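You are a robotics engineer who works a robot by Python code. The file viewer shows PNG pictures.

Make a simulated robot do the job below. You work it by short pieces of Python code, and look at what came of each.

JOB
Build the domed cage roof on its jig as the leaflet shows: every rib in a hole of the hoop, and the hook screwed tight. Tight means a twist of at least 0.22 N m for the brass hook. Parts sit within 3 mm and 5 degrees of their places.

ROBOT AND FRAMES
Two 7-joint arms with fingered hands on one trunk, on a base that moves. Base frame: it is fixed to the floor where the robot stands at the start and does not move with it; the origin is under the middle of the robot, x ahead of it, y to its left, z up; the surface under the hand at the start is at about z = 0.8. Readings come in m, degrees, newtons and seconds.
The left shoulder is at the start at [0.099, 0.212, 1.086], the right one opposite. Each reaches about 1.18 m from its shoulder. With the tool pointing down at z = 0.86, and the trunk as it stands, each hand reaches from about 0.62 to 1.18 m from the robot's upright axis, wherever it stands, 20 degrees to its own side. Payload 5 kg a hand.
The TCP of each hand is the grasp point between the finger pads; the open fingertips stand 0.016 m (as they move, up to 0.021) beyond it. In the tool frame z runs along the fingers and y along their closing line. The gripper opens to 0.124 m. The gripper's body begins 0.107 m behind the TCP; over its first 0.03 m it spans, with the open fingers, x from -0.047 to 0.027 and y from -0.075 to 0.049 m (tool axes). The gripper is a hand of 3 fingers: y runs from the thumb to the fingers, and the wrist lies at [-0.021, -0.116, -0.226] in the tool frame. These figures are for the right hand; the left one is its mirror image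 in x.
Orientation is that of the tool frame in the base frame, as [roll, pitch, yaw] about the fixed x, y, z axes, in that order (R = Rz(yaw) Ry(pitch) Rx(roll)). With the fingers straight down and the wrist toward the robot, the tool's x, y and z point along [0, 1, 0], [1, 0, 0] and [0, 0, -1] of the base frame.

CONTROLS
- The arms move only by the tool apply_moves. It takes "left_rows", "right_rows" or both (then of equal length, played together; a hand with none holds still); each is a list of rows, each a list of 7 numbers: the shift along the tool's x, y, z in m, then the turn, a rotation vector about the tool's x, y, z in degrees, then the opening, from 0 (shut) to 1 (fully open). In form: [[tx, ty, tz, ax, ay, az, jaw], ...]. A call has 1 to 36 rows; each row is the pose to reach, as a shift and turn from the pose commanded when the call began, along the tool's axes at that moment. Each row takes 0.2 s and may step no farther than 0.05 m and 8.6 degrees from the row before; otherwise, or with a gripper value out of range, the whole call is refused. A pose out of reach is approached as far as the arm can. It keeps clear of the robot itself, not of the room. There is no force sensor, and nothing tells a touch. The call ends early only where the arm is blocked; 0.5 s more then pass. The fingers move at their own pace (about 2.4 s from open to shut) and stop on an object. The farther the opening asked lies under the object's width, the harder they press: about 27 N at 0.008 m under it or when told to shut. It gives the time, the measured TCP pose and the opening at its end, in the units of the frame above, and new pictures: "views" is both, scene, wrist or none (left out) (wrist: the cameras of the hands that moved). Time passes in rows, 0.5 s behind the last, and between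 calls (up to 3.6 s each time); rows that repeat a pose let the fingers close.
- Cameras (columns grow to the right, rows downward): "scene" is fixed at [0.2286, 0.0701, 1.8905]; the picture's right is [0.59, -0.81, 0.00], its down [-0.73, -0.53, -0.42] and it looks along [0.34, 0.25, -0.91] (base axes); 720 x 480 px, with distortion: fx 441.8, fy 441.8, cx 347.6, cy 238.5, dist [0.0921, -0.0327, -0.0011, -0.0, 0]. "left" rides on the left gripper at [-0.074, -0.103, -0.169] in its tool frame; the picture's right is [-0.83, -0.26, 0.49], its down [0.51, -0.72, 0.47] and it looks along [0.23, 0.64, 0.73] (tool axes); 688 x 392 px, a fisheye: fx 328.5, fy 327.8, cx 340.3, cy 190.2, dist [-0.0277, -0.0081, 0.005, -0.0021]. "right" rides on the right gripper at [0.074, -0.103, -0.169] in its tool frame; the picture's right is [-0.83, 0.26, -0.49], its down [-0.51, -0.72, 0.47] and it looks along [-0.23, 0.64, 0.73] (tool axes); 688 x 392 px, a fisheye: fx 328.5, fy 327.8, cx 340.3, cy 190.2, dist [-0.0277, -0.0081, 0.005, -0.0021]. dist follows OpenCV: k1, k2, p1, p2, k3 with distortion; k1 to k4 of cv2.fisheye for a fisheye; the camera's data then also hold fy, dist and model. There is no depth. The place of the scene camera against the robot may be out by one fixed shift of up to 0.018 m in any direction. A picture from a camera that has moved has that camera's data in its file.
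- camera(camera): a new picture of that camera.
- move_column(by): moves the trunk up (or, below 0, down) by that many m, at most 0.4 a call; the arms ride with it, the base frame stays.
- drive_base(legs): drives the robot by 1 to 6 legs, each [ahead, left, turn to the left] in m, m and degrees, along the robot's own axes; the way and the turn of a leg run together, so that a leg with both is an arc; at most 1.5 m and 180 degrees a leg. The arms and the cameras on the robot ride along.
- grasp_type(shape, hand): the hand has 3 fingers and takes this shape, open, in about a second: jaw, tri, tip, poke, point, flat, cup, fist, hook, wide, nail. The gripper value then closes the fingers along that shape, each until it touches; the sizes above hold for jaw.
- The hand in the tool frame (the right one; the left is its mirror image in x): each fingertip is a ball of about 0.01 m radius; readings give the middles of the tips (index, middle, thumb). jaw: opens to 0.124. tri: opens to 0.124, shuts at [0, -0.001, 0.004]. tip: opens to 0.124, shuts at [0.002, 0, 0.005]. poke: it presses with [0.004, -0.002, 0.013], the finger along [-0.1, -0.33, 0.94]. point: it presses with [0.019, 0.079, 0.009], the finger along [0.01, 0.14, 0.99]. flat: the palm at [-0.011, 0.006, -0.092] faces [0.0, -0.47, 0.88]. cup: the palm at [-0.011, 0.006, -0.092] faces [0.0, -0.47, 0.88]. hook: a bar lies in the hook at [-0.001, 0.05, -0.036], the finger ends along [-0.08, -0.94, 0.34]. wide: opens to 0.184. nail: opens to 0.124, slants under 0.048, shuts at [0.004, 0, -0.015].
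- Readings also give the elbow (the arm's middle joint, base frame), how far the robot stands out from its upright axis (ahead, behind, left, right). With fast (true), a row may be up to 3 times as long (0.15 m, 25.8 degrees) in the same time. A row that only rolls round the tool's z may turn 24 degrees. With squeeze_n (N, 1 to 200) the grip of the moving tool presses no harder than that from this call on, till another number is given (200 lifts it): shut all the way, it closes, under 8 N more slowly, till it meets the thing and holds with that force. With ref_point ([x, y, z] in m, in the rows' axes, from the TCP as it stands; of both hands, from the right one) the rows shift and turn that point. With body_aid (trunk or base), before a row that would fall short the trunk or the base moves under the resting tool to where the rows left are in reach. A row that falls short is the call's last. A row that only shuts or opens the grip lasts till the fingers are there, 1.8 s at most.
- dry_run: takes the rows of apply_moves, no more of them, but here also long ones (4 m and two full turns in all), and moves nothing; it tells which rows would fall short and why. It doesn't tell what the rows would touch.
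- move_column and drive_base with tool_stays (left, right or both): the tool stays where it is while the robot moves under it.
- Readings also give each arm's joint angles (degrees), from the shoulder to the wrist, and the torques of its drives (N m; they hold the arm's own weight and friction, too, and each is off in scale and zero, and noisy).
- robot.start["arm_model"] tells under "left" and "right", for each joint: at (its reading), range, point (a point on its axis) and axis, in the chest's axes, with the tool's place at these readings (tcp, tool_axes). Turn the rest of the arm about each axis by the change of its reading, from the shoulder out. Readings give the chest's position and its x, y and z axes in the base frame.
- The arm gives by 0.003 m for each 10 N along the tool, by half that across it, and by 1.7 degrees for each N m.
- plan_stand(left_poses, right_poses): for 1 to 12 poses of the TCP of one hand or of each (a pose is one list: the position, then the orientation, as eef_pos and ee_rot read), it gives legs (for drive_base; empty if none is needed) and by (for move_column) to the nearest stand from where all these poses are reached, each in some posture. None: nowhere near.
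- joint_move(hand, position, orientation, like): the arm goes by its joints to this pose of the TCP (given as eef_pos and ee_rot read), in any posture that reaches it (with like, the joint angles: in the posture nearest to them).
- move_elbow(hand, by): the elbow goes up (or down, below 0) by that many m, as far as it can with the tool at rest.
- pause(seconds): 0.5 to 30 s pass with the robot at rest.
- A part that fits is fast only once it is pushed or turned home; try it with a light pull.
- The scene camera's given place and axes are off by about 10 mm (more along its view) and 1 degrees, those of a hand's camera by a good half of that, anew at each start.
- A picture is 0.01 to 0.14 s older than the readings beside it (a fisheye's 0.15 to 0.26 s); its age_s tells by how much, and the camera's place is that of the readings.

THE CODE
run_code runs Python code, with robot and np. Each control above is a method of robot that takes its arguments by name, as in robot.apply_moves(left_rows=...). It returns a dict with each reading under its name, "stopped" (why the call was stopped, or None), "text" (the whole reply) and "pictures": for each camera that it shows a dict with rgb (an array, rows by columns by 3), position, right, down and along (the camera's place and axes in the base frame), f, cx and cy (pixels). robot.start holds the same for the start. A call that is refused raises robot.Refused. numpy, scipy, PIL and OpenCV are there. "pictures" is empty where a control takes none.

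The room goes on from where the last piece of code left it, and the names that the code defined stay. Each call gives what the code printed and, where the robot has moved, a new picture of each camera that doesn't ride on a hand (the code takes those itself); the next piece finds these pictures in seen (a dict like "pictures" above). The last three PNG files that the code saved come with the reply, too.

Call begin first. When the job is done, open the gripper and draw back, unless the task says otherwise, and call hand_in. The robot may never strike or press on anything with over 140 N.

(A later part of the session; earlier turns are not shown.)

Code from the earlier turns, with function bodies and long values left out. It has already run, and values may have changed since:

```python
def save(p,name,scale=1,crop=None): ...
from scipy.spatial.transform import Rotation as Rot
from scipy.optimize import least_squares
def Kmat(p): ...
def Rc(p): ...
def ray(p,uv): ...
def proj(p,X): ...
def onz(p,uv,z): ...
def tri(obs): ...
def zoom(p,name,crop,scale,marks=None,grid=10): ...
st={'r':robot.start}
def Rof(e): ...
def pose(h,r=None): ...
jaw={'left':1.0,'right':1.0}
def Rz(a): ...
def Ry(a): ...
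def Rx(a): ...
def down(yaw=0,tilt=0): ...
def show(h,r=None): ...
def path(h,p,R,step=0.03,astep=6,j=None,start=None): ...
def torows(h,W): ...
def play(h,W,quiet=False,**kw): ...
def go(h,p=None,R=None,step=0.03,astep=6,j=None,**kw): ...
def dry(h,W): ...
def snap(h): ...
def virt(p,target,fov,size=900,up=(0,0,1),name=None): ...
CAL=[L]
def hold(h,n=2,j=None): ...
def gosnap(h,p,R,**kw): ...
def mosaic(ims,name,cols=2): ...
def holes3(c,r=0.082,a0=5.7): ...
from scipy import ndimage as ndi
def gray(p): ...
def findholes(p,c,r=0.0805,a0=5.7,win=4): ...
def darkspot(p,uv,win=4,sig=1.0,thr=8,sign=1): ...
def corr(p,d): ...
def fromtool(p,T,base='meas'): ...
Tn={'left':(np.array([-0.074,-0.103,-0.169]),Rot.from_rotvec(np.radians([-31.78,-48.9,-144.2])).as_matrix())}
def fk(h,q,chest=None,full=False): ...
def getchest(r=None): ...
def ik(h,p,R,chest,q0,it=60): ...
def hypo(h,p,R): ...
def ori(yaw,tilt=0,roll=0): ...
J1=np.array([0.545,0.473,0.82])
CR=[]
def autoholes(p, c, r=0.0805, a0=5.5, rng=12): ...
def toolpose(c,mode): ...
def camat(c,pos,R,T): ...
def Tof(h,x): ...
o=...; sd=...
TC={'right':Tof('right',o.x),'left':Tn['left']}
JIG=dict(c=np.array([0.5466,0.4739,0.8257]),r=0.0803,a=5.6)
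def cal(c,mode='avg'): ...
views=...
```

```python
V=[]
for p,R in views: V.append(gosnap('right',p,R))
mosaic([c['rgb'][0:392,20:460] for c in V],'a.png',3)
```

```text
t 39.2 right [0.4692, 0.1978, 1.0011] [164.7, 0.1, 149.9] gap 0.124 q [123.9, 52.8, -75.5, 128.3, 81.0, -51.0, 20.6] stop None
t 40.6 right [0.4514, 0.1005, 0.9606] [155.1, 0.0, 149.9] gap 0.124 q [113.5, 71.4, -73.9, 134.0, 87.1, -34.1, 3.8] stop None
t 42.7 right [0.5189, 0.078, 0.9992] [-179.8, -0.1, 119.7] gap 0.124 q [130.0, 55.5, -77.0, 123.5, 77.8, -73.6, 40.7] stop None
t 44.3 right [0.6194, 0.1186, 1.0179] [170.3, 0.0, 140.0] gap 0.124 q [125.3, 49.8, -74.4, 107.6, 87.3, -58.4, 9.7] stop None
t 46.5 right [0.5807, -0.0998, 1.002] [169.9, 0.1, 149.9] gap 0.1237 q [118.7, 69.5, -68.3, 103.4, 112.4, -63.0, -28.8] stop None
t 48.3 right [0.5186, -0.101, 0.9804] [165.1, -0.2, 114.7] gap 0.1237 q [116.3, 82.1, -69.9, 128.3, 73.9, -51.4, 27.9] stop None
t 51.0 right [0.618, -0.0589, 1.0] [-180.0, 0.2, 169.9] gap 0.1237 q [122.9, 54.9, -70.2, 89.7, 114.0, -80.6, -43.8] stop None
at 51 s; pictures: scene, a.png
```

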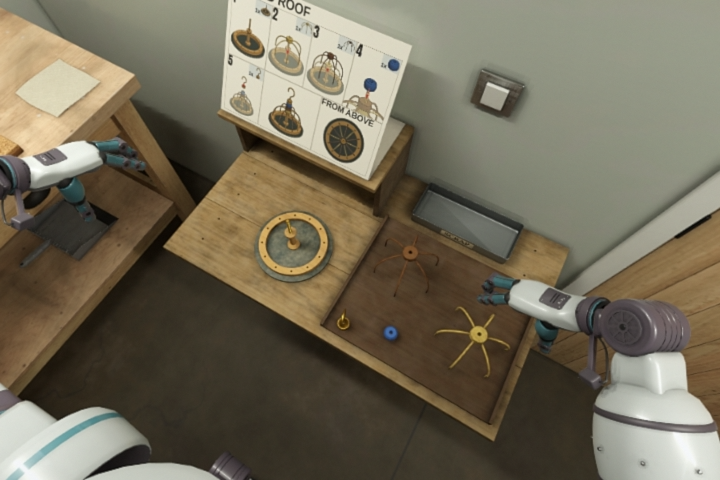

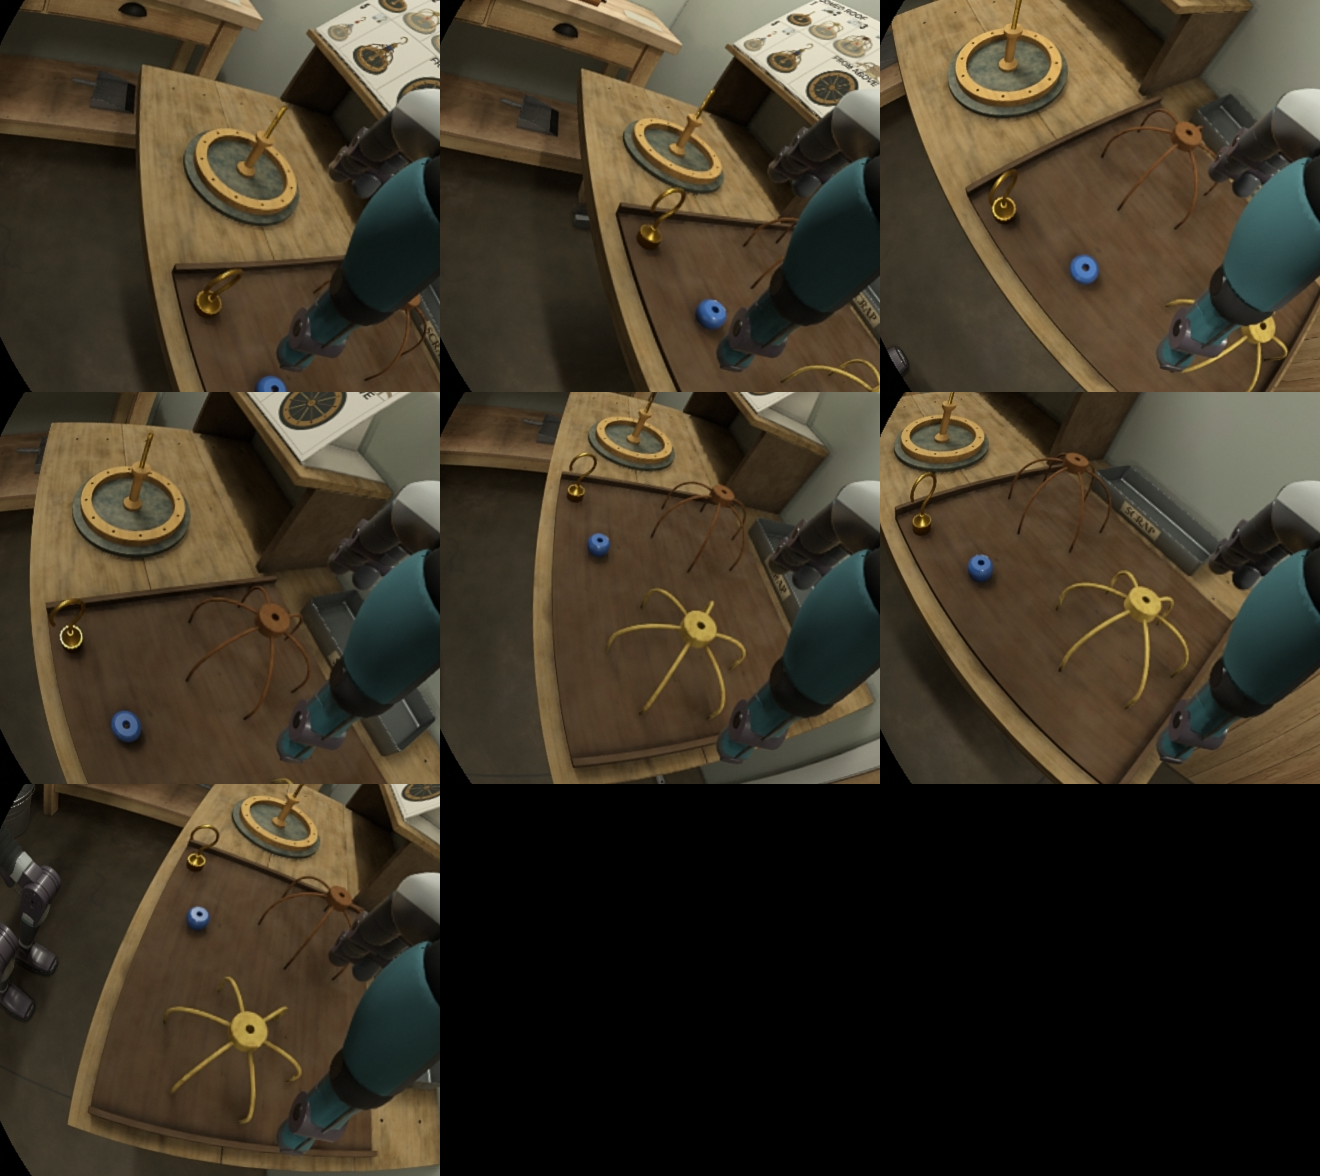

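```python
zoom(V[4],'a.png',(175,180,345,340),6)
zoom(V[5],'b.png',(180,165,350,325),6)
zoom(V[6],'c.png',(170,185,340,345),6)
```

```text
at 51 s; pictures: a.png, b.png, c.png
```

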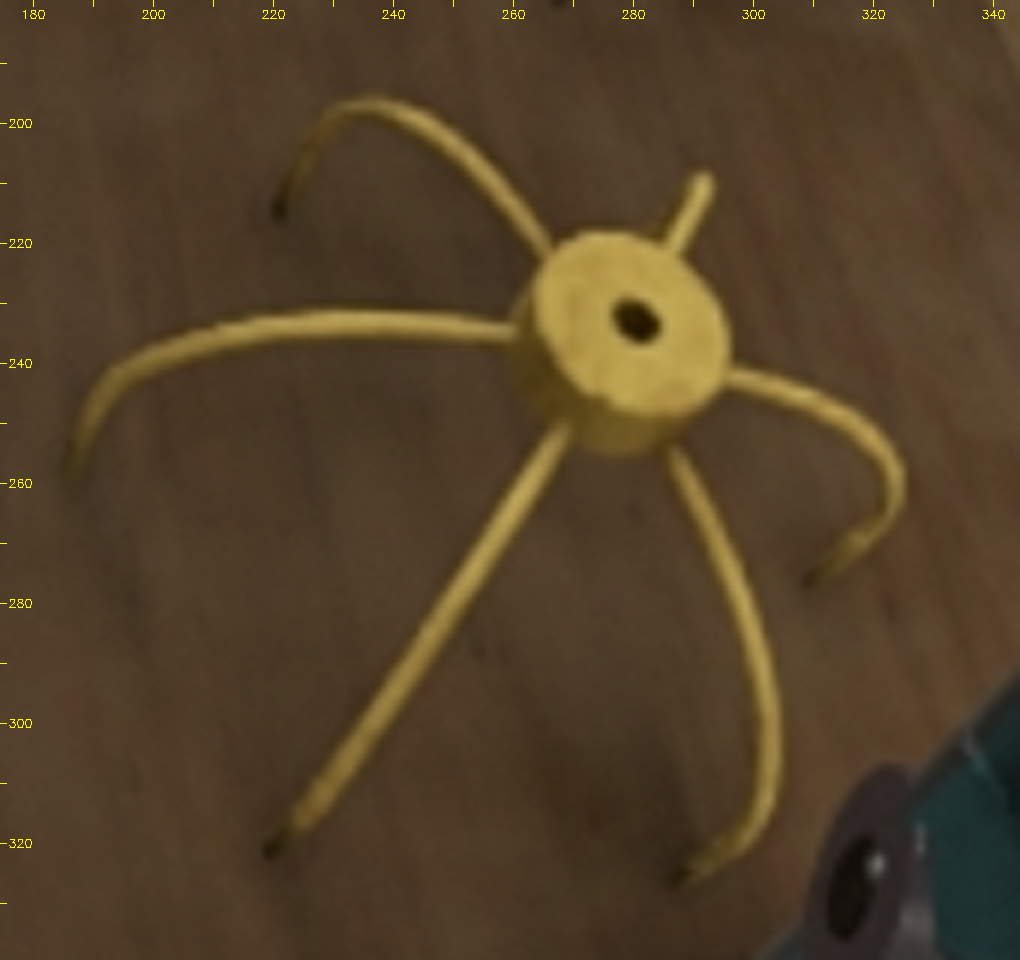

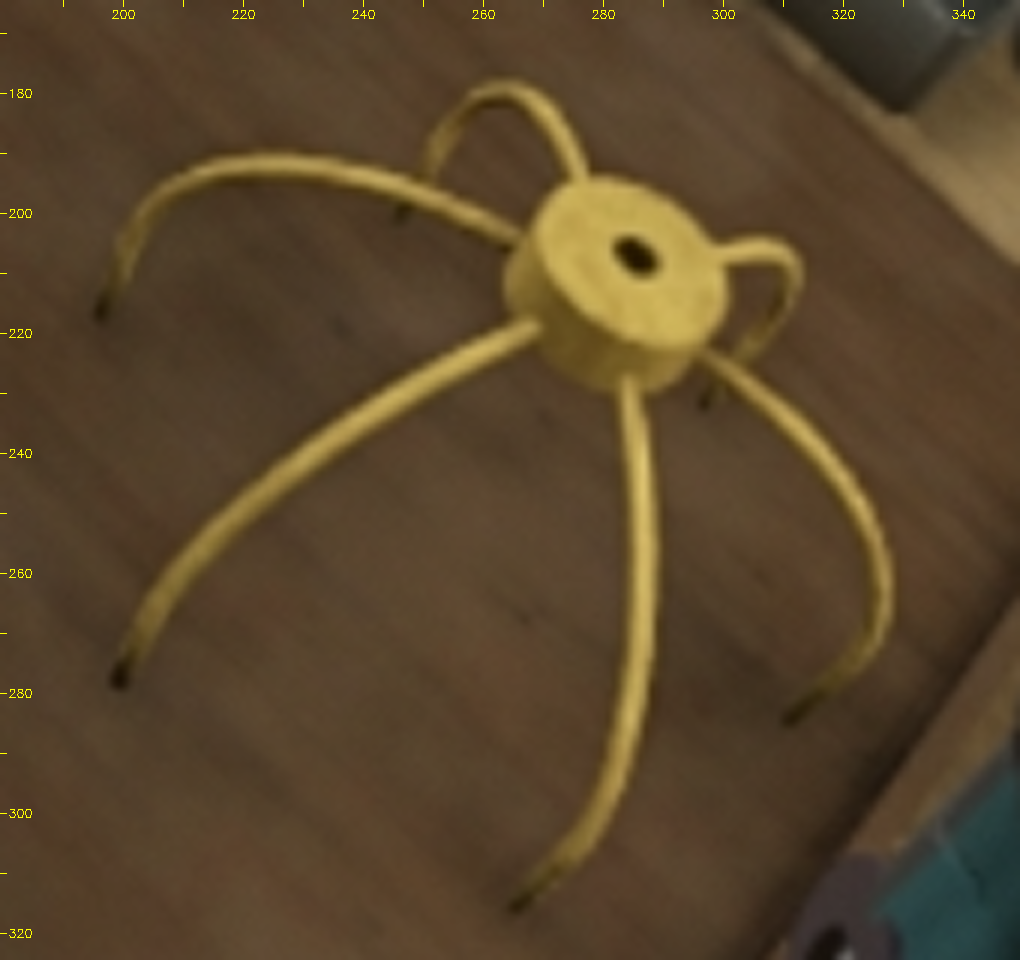

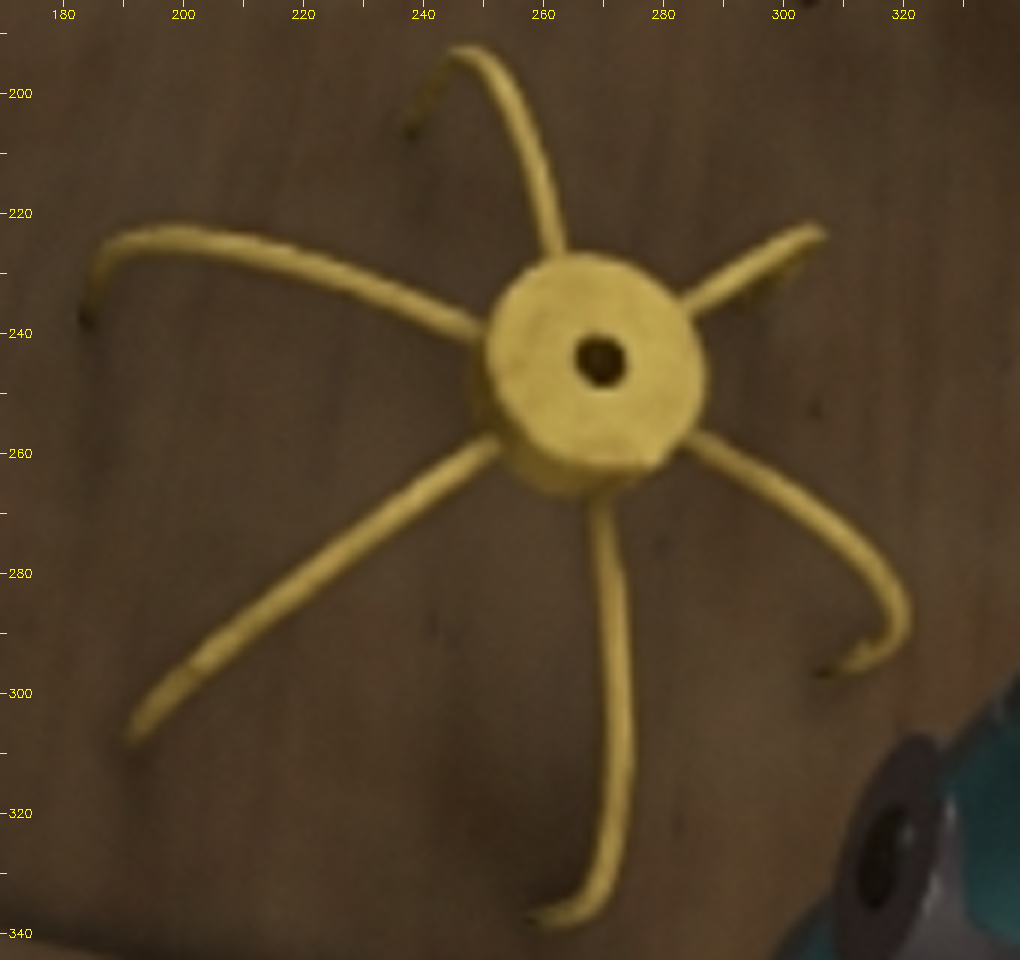

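```python
def px(crop,scale,pts): return np.array(pts,float)/scale+np.array(crop[:2])-0.5
c4,c5,c6=[cal(V[i]) for i in(4,5,6)]
f4=px((175,180),6,[(636,321),(279,210),(72,474),(271,852),(680,880),(810,582)])
f5=px((180,165),6,[(634,256),(403,212),(101,314),(120,681),(515,907),(789,719),(705,403)])
f6=px((170,185),6,[(600,361),(411,132),(87,322),(np.nan,np.nan),(532,919),(822,673)])
X,e=tri([(c4,f4[0]),(c5,f5[0]),(c6,f6[0])]); print('hub',X,e); HB=X
for k in range(1,6):
    obs=[(c,f[k]) for c,f in((c4,f4),(c5,f5),(c6,f6)) if not np.isnan(f[k][0])]
    X,e=tri(obs); print(k,X,np.hypot(*(X-HB)[:2]),np.degrees(np.arctan2(*(X-HB)[[1,0]])),np.abs(e).max())
for z in (0.805,0.81,0.815):
    X=onz(c5,f5[1:],z); c=X.mean(0); print(c,np.linalg.norm(X-c,axis=1),np.degrees(np.arctan2(*(X-c)[:,[1,0]].T)))
rim=px((170,185),6,[(486,345),(706,375),(585,253),(610,468)]); X=onz(c6,rim,HB[2]); print(np.linalg.norm(X-onz(c6,f6[0],HB[2]),axis=1))
rim=px((170,185),6,[(575,361),(626,361),(600,336),(600,387)]); X=onz(c6,rim,HB[2]); print(np.linalg.norm(X-onz(c6,f6[0],HB[2]),axis=1))
zoom(V[3],'a.png',(195,185,345,335),6)
zoom(V[2],'b.png',(230,100,380,240),6)
zoom(V[5],'c.png',(130,45,270,170),7)
```

```text
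hub [ 0.589  -0.0288  0.9018] [array([-0.2782,  0.3125]), array([ 0.1533, -0.0843]), array([ 0.2227, -0.2662])]
1 [ 0.5417 -0.0099  0.9079] 0.05094612560526172 158.28638917333697 13.817616758685517
2 [ 0.5071 -0.0245  0.8733] 0.08201436933848749 177.00005714426575 38.25233307590355
3 [ 0.5921 -0.012   0.6485] 0.01703340738019607 79.65313583159161 20.765117310734354
4 [ 0.6575 -0.082   0.6809] 0.08674670029598018 -37.855700169746235 17.277718297319325
5 [ 0.6252 -0.0736  0.8606] 0.057625297187266805 -51.05583323662107 38.32902025300024
[ 0.5973 -0.0268  0.805 ] [0.0834 0.0822 0.0821 0.0828 0.0819 0.0816] [  52.296   113.0485  173.0294 -127.3229  -67.1153   -7.2111]
[ 0.5934 -0.028   0.81  ] [0.082  0.0809 0.0807 0.0815 0.0806 0.0803] [  52.296   113.0485  173.0294 -127.3229  -67.1153   -7.2111]
[ 0.5895 -0.0291  0.815 ] [0.0807 0.0796 0.0794 0.0801 0.0793 0.079 ] [  52.296   113.0485  173.0294 -127.3229  -67.1153   -7.2111]
[0.0182 0.0174 0.0178 0.0171]
[0.0041 0.0043 0.0041 0.0042]
at 51 s; pictures: a.png, b.png, c.png
```

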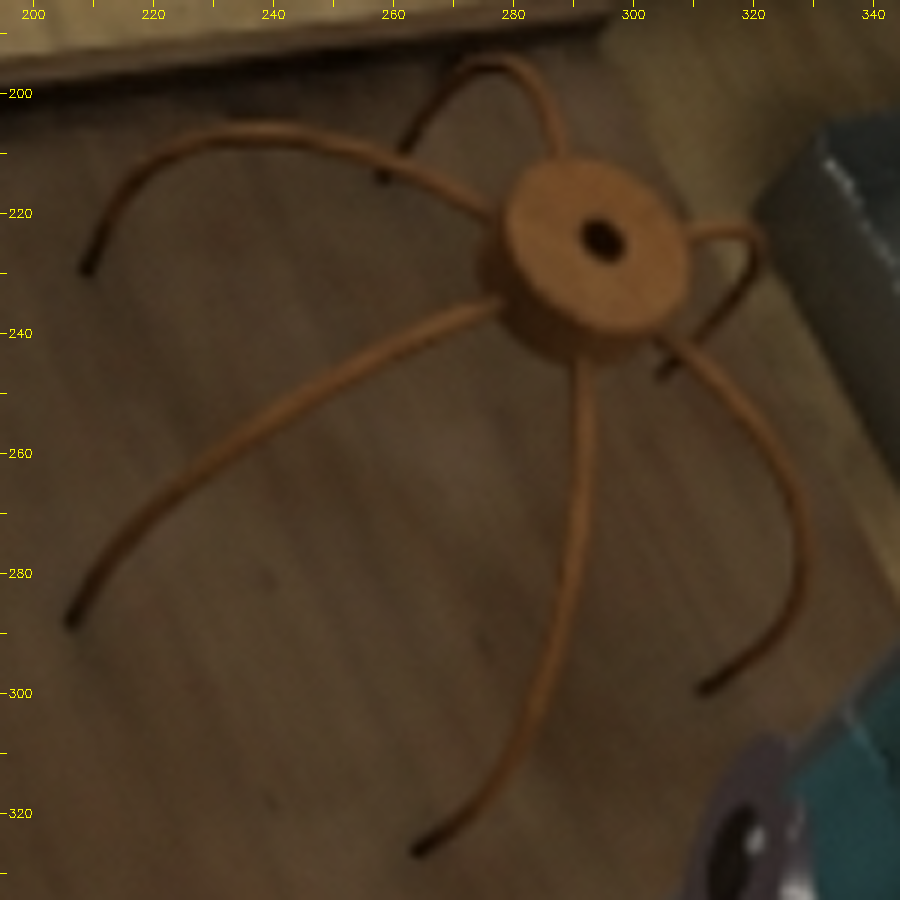

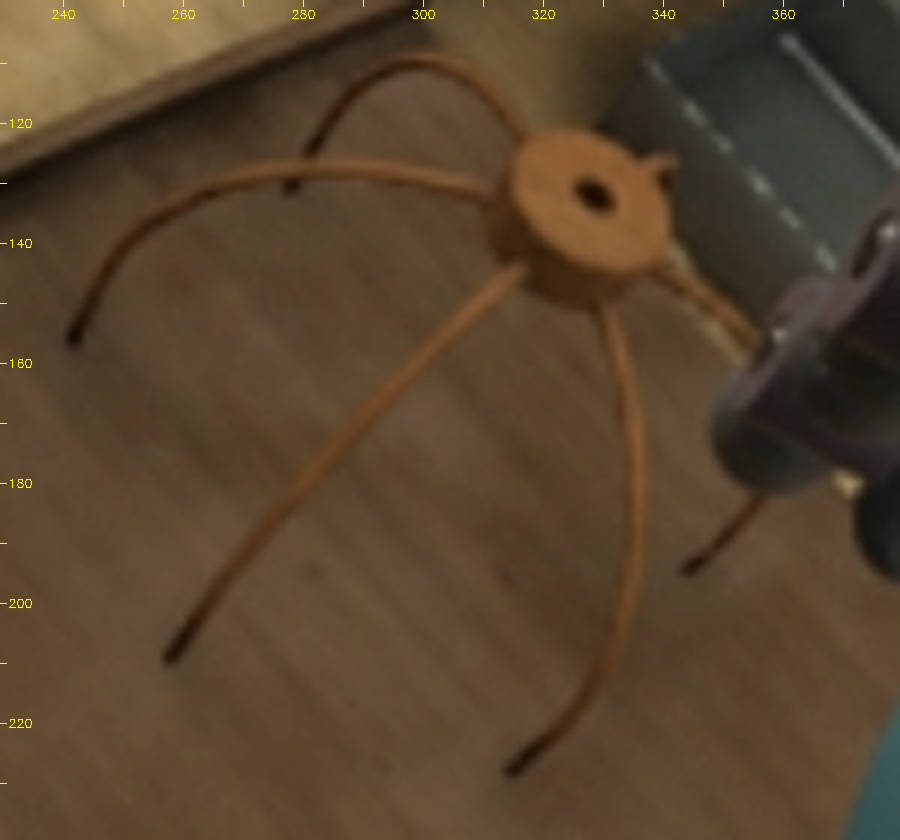

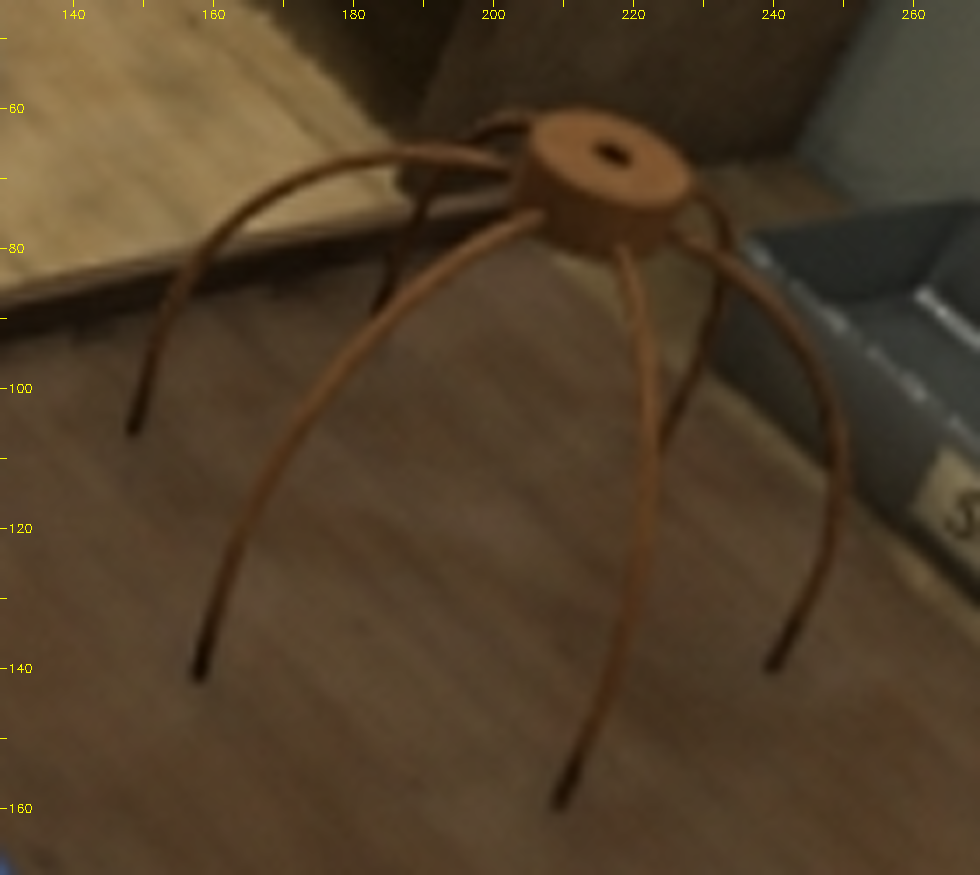

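```python
c2,c3=cal(V[2]),cal(V[3])
g3=px((195,185),6,[(602,240),(383,180),(87,271),(71,624),(418,852),(702,692),(661,376)])
g2=px((230,100),6,[(593,195),(290,189),(74,341),(170,658),(512,770),(688,571)])
g5=px((130,45),7,[(612,154),(375,310),(133,431),(199,677),(559,806),(772,668)])
X,e=tri([(c3,g3[0]),(c2,g2[0]),(c5,g5[0]),(cal(V[4]),darkspot(V[4],(303,102),4,1.5))]); HC=X; print(X,e)
for k in range(2,6):
    X,e=tri([(c3,g3[k]),(c2,g2[k]),(c5,g5[k])]); print(k,X,np.hypot(*(X-HC)[:2]),np.degrees(np.arctan2(*(X-HC)[[1,0]])),np.abs(e).max())
for z in (0.81,0.815):
    X=onz(c3,g3[1:],z); c=X.mean(0); print(c,np.linalg.norm(X-c,axis=1),np.degrees(np.arctan2(*(X-c)[:,[1,0]].T)))
ims=[]
for i in (1,3,5,6):
    u=proj(cal(CR[i]),[0.5466,0.4739,0.91]).round().astype(int); print(i,u-40)
    ims.append(zoom(CR[i],None,(u[0]-40,u[1]-40,u[0]+40,u[1]+40),7))
mosaic(ims,'a.png')
ims=[]
for i in (0,1,2,3,4,5):
    u=proj(cal(V[i]),[0.452,0.24,0.85]).round().astype(int); print(i,u-40)
    ims.append(zoom(V[i],None,(u[0]-40,u[1]-40,u[0]+40,u[1]+40),6))
mosaic(ims,'b.png',3)
ims=[]
for i in (1,2,3,4,5,6):
    u=proj(cal(V[i]),[0.497,0.133,0.825]).round().astype(int); print(i,u-25)
    ims.append(zoom(V[i],None,(u[0]-25,u[1]-25,u[0]+25,u[1]+25),8))
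mosaic(ims,'c.png',3)
```

```text
[0.6627 0.1973 0.9136] [array([-0.3339,  0.611 ]), array([ 0.6617, -0.1683]), array([-1.1383, -0.2955]), array([0.6861, 0.2644])]
2 [0.6089 0.2563 0.8086] 0.0798084958458641 132.33091079049225 0.7585654921228695
3 [0.5852 0.1792 0.808 ] 0.07959362028337838 -166.82890282502015 0.871272324725453
4 [0.6407 0.12   0.8079] 0.08037754746373896 -105.88363519644818 0.5673341101572476
5 [0.7193 0.138  0.8084] 0.08191543725093234 -46.32318314403301 0.608332951481998
[0.6631 0.1973 0.81  ] [0.081  0.0806 0.0808 0.0807 0.0806 0.0806] [  72.9269  132.9381 -166.8598 -106.9369  -47.1042   13.0589]
[0.6604 0.1954 0.815 ] [0.0799 0.0795 0.0797 0.0796 0.0794 0.0795] [  72.9269  132.9381 -166.8598 -106.9369  -47.1042   13.0589]
1 [232 192]
3 [222 215]
5 [204 164]
6 [216 185]
0 [198 251]
1 [201 176]
2 [104 155]
3 [ 48 192]
4 [120  44]
5 [21 70]
1 [268 288]
2 [200 244]
3 [119 310]
4 [153 126]
5 [ 93 149]
6 [193 107]
at 51 s; pictures: a.png, b.png, c.png
```

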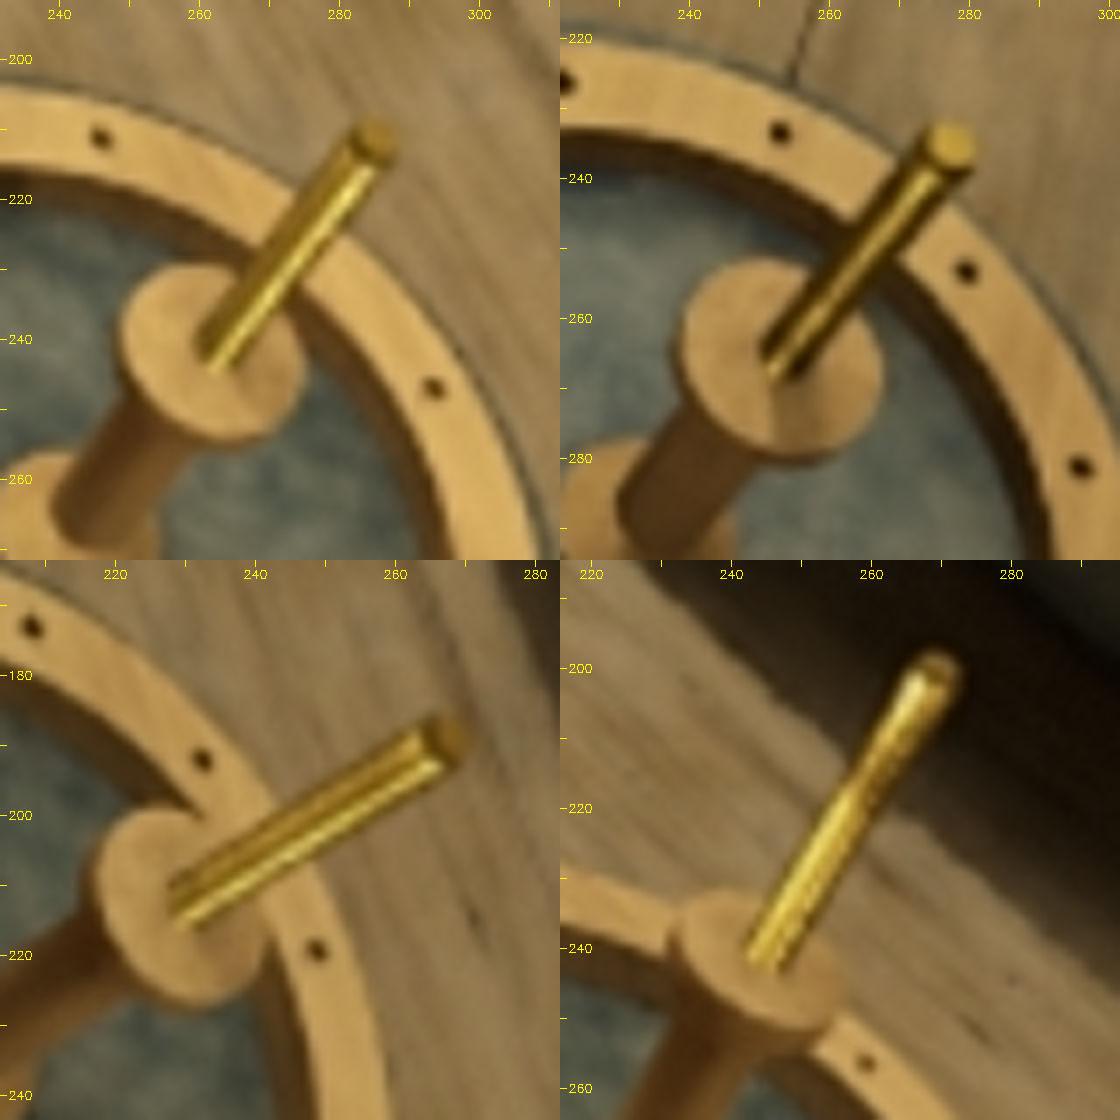

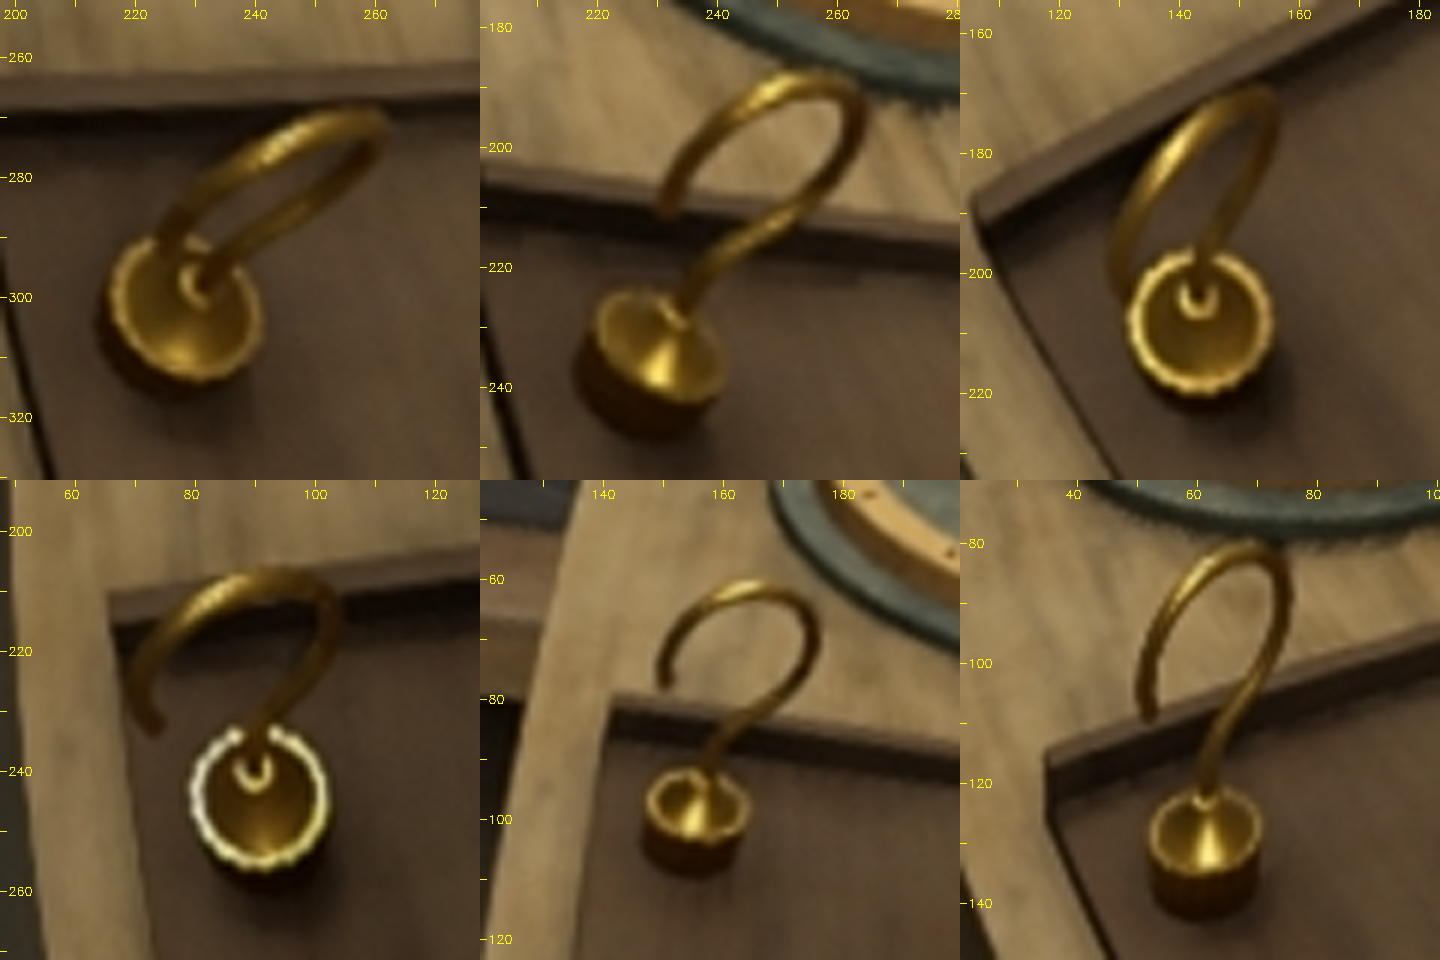

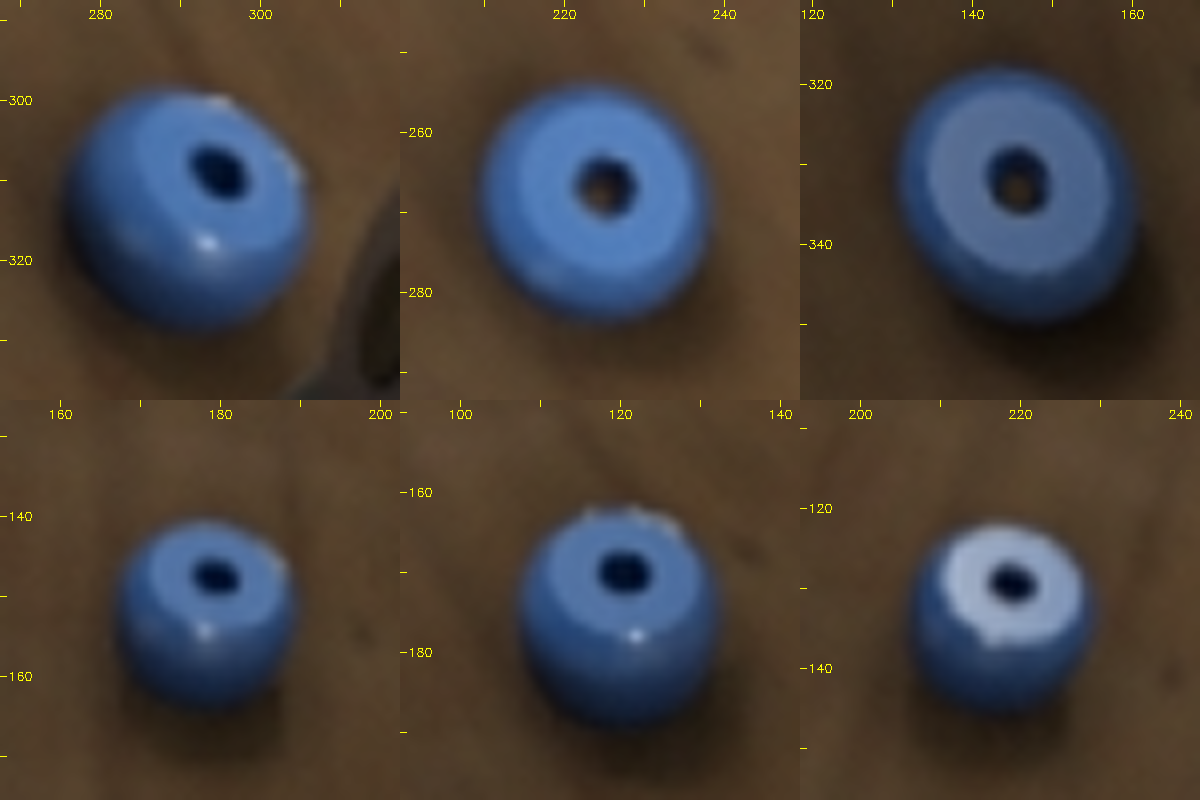

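```python
def pnpjig(c,T=None,prior=True):
    # camera pose refined on the hoop holes (jig frame = base frame by JIG)
    q=cal(c); H=holes3(JIG['c'],JIG['r'],JIG['a']); k=list(c['holes']); U=np.array([c['holes'][i] for i in k])
    o=least_squares(lambda x:np.r_[(proj(corr(q,x),H[k])-U).ravel()/0.08,x[:3]/0.0012,x[3:]/0.003],np.zeros(6),x_scale='jac')
    return corr(q,o.x)
cc=[pnpjig(CR[i]) for i in(1,3,5,6)]
org=[(232,192),(222,215),(204,164),(216,185)]; off=[(0,0),(560,0),(0,560),(560,560)]
def mp(pts,org,off,sc): return [px(o_,sc,np.array(p)-f) for p,o_,f in zip(pts,org,off)]
print('pin top',tri(list(zip(cc,mp([(374,139),(951,146),(447,737),(938,667)],org,off,7)))))
print('collar',tri(list(zip(cc,mp([(213,351),(783,357),(183,903),(764,957)],org,off,7)))))
cv=[cal(v) for v in V]
org=[(268,288),(200,244),(119,310),(153,126),(93,149),(193,107)]; off=[(0,0),(400,0),(800,0),(0,400),(400,400),(800,400)]
X,e=tri(list(zip(cv[1:],mp([(219,174),(605,186),(1018,181),(216,577),(624,573),(1013,583)],org,off,8)))); print('bead top',X,np.abs(e).max()); BEAD=X
print('bead R',np.linalg.norm(np.diff(onz(cv[2],px((200,244),8,[(80,205),(311,205)]),0.82),axis=0))/2,'bore',np.linalg.norm(np.diff(onz(cv[2],px((200,244),8,[(174,186),(236,186)]),X[2]),axis=0))/2)
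org=[(198,251),(201,176),(104,155),(48,192),(120,44),(21,70)]; off=[(0,0),(480,0),(960,0),(0,480),(480,480),(960,480)]
X,e=tri(list(zip(cv[:6],mp([(187,307),(659,346),(1199,322),(260,798),(698,804),(1205,828)],org,off,6)))); print('nut top',X,np.abs(e).max()); NUT=X
print('nut R',np.linalg.norm(np.diff(onz(cv[2],px((104,155),6,[(167,322),(312,322)]),X[2]),axis=0))/2)
X,e=tri([(cv[i],mp([(0,0),(668,210),(0,0),(153,728),(666,684),(1150,716)],org,off,6)[i]) for i in(1,3,4,5)]); print('hook end',X,np.abs(e).max(),np.degrees(np.arctan2(*(X-NUT)[[1,0]])))
a=np.arctan2(*(X-NUT)[[1,0]]); u=np.array([np.cos(a),np.sin(a),0]); n=np.cross(u,[0,0,1])
def onplane(p,uv,P0,n):
    d=ray(p,uv); t=((P0-p['position'])@n)/(d@n); return p['position']+d*np.array(t)[...,None]
Y=onplane(cv[4],px((120,44),6,np.array([(666,684),(668,640),(700,603),(750,587),(795,600),(814,640),(790,690),(730,730),(707,770),(695,878)])-(480,480)),NUT,n)
print(np.c_[(Y-NUT)@u,Y[:,2]])
print('pin R',np.linalg.norm(np.diff(onz(cc[1],px((222,215),7,[(926-560,146),(976-560,146)]),0.95),axis=0))/2)
print('hole R',np.linalg.norm(np.diff(onz(cc[1],px((222,215),7,[(954-560,272),(980-560,272)]),0.826),axis=0))/2)
```

```text
pin top (array([0.5463, 0.4744, 0.9457]), [array([-0.2358, -0.0555]), array([ 0.0456, -0.0077]), array([ 0.2276, -0.0242]), array([0.0271, 0.1405])])
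collar (array([0.5464, 0.474 , 0.8864]), [array([ 0.0079, -0.1487]), array([-0.0052, -0.0963]), array([0.0961, 0.0818]), array([-0.0302,  0.1685])])
bead top [0.4981 0.1342 0.8296] 1.3869849456949055
bead R 0.016667389113514283 bore 0.004364813198809388
nut top [0.4513 0.2392 0.8225] 1.384683595829209
nut R 0.014639658356441727
hook end [0.4351 0.2321 0.8624] 1.1241972786593095 -156.11399045252514
[[ 0.0187  0.8633]
 [ 0.0212  0.8766]
 [ 0.0152  0.8872]
 [ 0.003   0.8914]
 [-0.0105  0.8872]
 [-0.0194  0.8747]
 [-0.0169  0.8592]
 [-0.0029  0.8473]
 [ 0.0007  0.8347]
 [-0.0037  0.7972]]
pin R 0.0033200328355619145
hole R 0.0026549701264398065
at 51 s; pictures: none, as the robot has not moved
```

```python
go('right',[0.50,0.12,1.05],ori(50,0))
ims=[]
for sh in('jaw','tri','tip'):
    r=robot.grasp_type(shape=sh,hand='right'); st['r']=r; jaw['right']=1
    for j in (0.45,0.28):
        play('right',hold('right',3,j),quiet=True); print(sh,j,st['r']['right_finger_gap'],st['r']['right_fingertips'])
    c=snap('right'); ims.append(zoom(c,None,(240,100,480,360),2,grid=0))
mosaic(ims,'a.png',3)
```

```text
t 53.0 right [0.5001, 0.119, 1.0508] [179.9, 0.1, 139.8] gap 0.1237 q [131.3, 52.1, -73.9, 119.9, 91.0, -71.1, 20.7] stop None
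jaw 0.45 0.0559 [[0.0076, 0.0374, 0.0056], [-0.0159, 0.037, 0.0053], [0.0001, -0.0389, 0.0033]]
jaw 0.28 0.0343 [[0.008, 0.0273, 0.0045], [-0.0164, 0.027, 0.0051], [-0.0005, -0.0277, 0.0034]]
tri 0.45 0.0552 [[0.0118, 0.037, 0.0057], [-0.0126, 0.0383, 0.0038], [-0.0006, -0.0377, 0.0043]]
tri 0.28 0.035 [[0.0122, 0.0265, 0.0055], [-0.0123, 0.0272, 0.005], [-0.0002, -0.0285, 0.0035]]
tip 0.45 0.0541 [[-0.0004, 0.0371, 0.0049], [-0.0135, -0.0039, -0.0568], [0.0003, -0.0375, 0.0036]]
tip 0.28 0.0332 [[0.0018, 0.027, 0.0047], [-0.0135, -0.0039, -0.0568], [0.0002, -0.0279, 0.0043]]
at 68 s; pictures: scene, a.png
```

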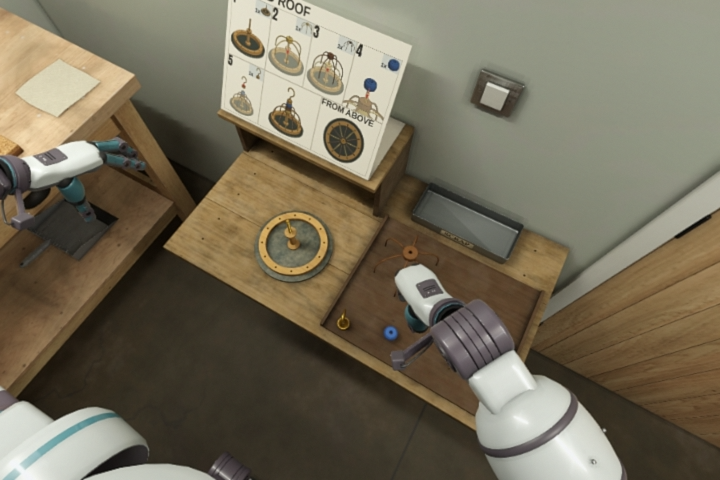

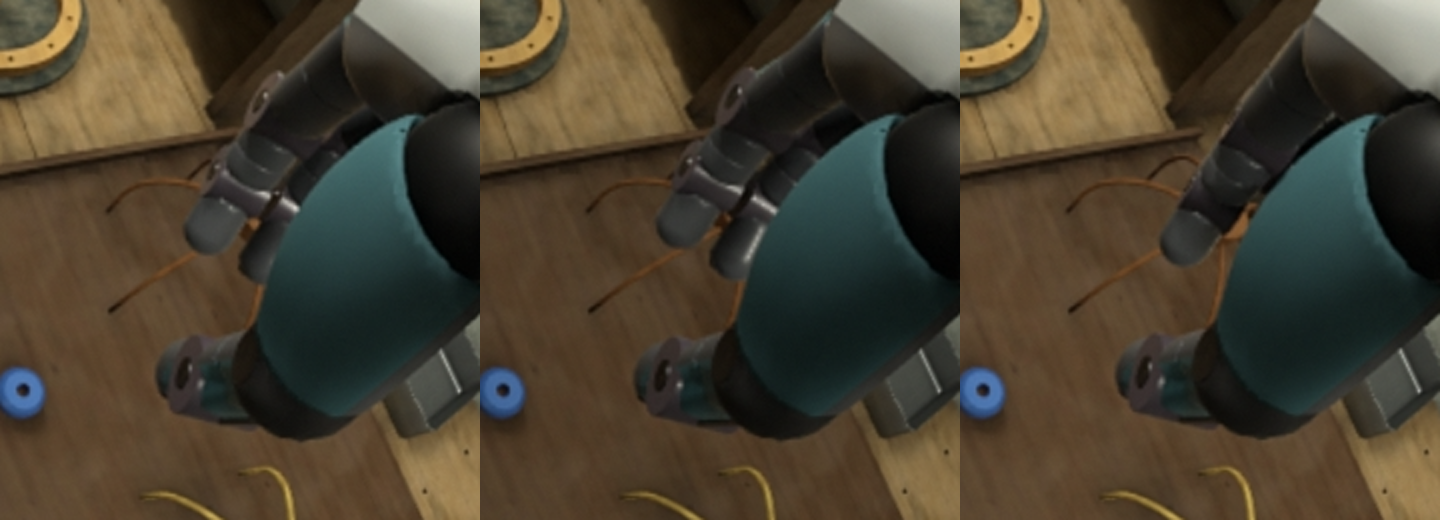

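```python
def prof(cam,H,ang,crop,sc,pts):
    u=np.array([np.cos(np.radians(ang)),np.sin(np.radians(ang)),0]); n=np.cross(u,[0,0,1])
    Y=onplane(cam,px(crop,sc,pts),H,n); return np.c_[(Y-H)@u,Y[:,2]-H[2]]*1000
print(prof(c5,HB,112.8,(180,165),6,[(515,238),(470,215),(420,192),(350,170),(280,163),(200,178),(150,212),(125,262),(101,314)]))
print(prof(c5,HB,-67.2,(180,165),6,[(700,355),(760,395),(820,455),(870,530),(882,600),(865,655),(830,688),(789,719)]))
print(prof(c5,HB,172.8,(180,165),6,[(535,325),(480,348),(400,390),(300,460),(200,560),(150,625),(120,681)]))
print(prof(c3,HC,133,(195,185),6,[(490,215),(440,183),(370,153),(260,133),(190,146),(135,185),(87,271)]))
print(prof(c5,HC,133,(130,45),7,[(505,167),(420,152),(330,166),(250,208),(190,280),(155,360),(133,431)]))
def circ(c,r,n=24,R=np.eye(3)):
    a=np.arange(n)*2*np.pi/n; return np.array(c)+np.c_[r*np.cos(a),r*np.sin(a),0*a]@R.T
m=proj(c5,np.vstack([circ(HB,.0178),circ(HB-[0,0,.014],.0178)]))
i1=zoom(V[5],None,(250,180,320,240),10,marks=m)
m=proj(c5,np.vstack([circ(HC,.0178),circ(HC-[0,0,.014],.0178)]))
i2=zoom(V[5],None,(180,40,250,100),10,marks=m)
mosaic([i1,i2],'a.png')
```

```text
[[ 18.2707 -10.7937]
 [ 26.7797 -11.7559]
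 [ 36.0615 -13.3661]
 [ 48.3712 -17.7207]
 [ 59.8086 -25.2748]
 [ 71.7245 -39.2215]
 [ 77.7949 -54.0038]
 [ 78.5631 -69.7008]
 [ 79.1273 -86.8368]]
[[ 19.0036 -11.6101]
 [ 31.5654 -12.4345]
 [ 46.7808 -17.4863]
 [ 63.2616 -27.3899]
 [ 74.763  -41.8917]
 [ 80.6197 -57.7731]
 [ 80.702  -71.4648]
 [ 79.5879 -86.2691]]
[[ 16.8755 -11.5345]
 [ 29.1499 -11.9607]
 [ 44.6131 -15.6543]
 [ 60.5938 -26.5093]
 [ 72.7377 -49.3398]
 [ 77.3411 -68.1075]
 [ 78.0735 -88.5435]]
[[  18.2758  -10.5858]
 [  28.7826  -11.3725]
 [  42.1462  -15.8859]
 [  61.3697  -29.7432]
 [  72.082   -45.5898]
 [  78.5972  -66.7436]
 [  80.2357 -103.0224]]
[[  17.9352  -11.2157]
 [  36.0448  -14.9433]
 [  53.3372  -25.1668]
 [  67.1448  -40.8297]
 [  75.2547  -62.1397]
 [  77.8391  -84.1272]
 [  78.3872 -103.7047]]
at 68 s; pictures: a.png
```

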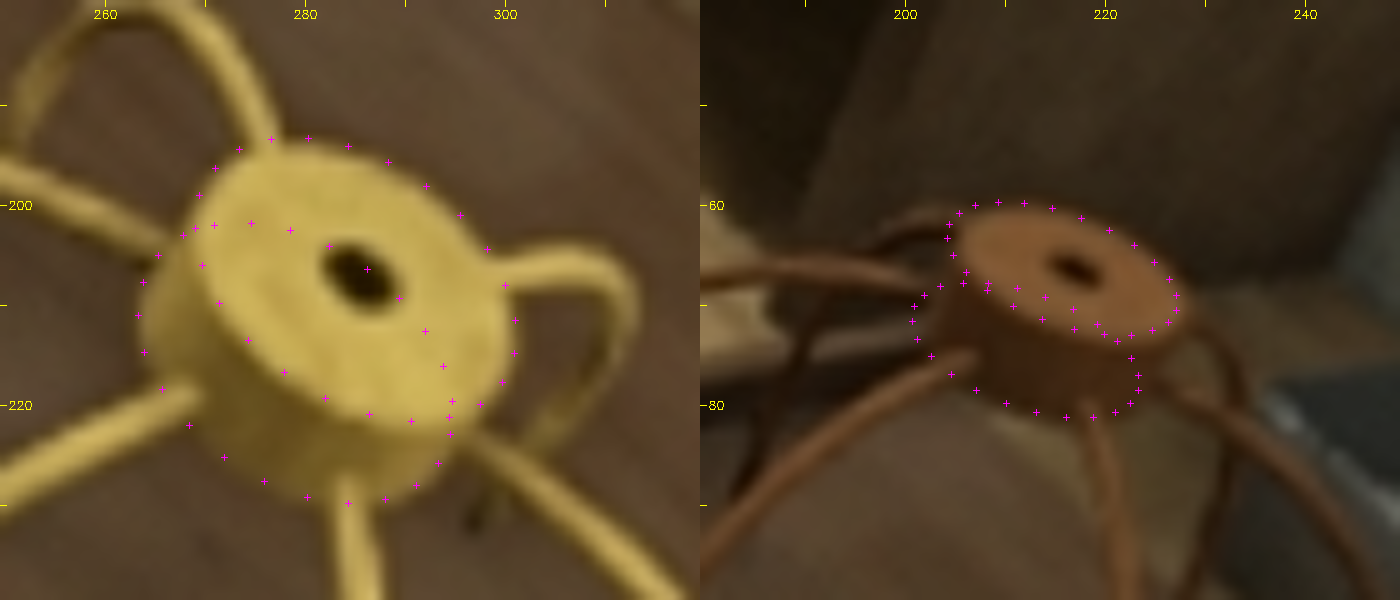

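```python
play('right',hold('right',2,0.5),quiet=True)
go('right',[0.589,-0.029,1.02],ori(82.8))
g=gosnap('right',[0.589,-0.029,0.94],ori(82.8),step=0.02)
from scipy.interpolate import PchipInterpolator
def ribprof(H,n=24):
    # quarter ellipse then straight leg; z from the hub top
    t=np.linspace(0.06,np.pi/2,n); hz=H-0.011-0.016
    r=0.016+(0.0803-0.016)*np.sin(t); z=-0.011-hz*(1-np.cos(t))
    return np.r_[np.c_[r,z],[[0.0803,-H+0.011],[0.0803,-H+0.006],[0.0803,-H+0.001]]]
def spider(Hgt,pos,R,n=24):
    pr=ribprof(Hgt,n); return np.array([pos+np.c_[pr[:,0]*np.cos(a),pr[:,0]*np.sin(a),pr[:,1]]@R.T for a in np.radians(60*np.arange(6))])
q=cal(g); tp,tR=toolpose(g,'avg')
m=proj(q,np.vstack([spider(0.088,HB,Rz(52.8),10).reshape(-1,3),circ(HB,.0178,12),tp+np.array(g['tips'])@tR.T]))
zoom(g,'a.png',(190,130,460,392),4,marks=m);
```

```text
t 70.7 right [0.5898, -0.0306, 1.0206] [179.9, -0.1, 173.0] gap 0.0595 q [121.8, 54.6, -68.3, 94.1, 114.5, -81.4, -41.5] stop None
t 72.1 right [0.5883, -0.0286, 0.9402] [179.9, 0.1, 172.7] gap 0.0595 q [115.7, 56.3, -69.9, 96.7, 111.5, -75.5, -44.0] stop None
at 72 s; pictures: scene, a.png
```

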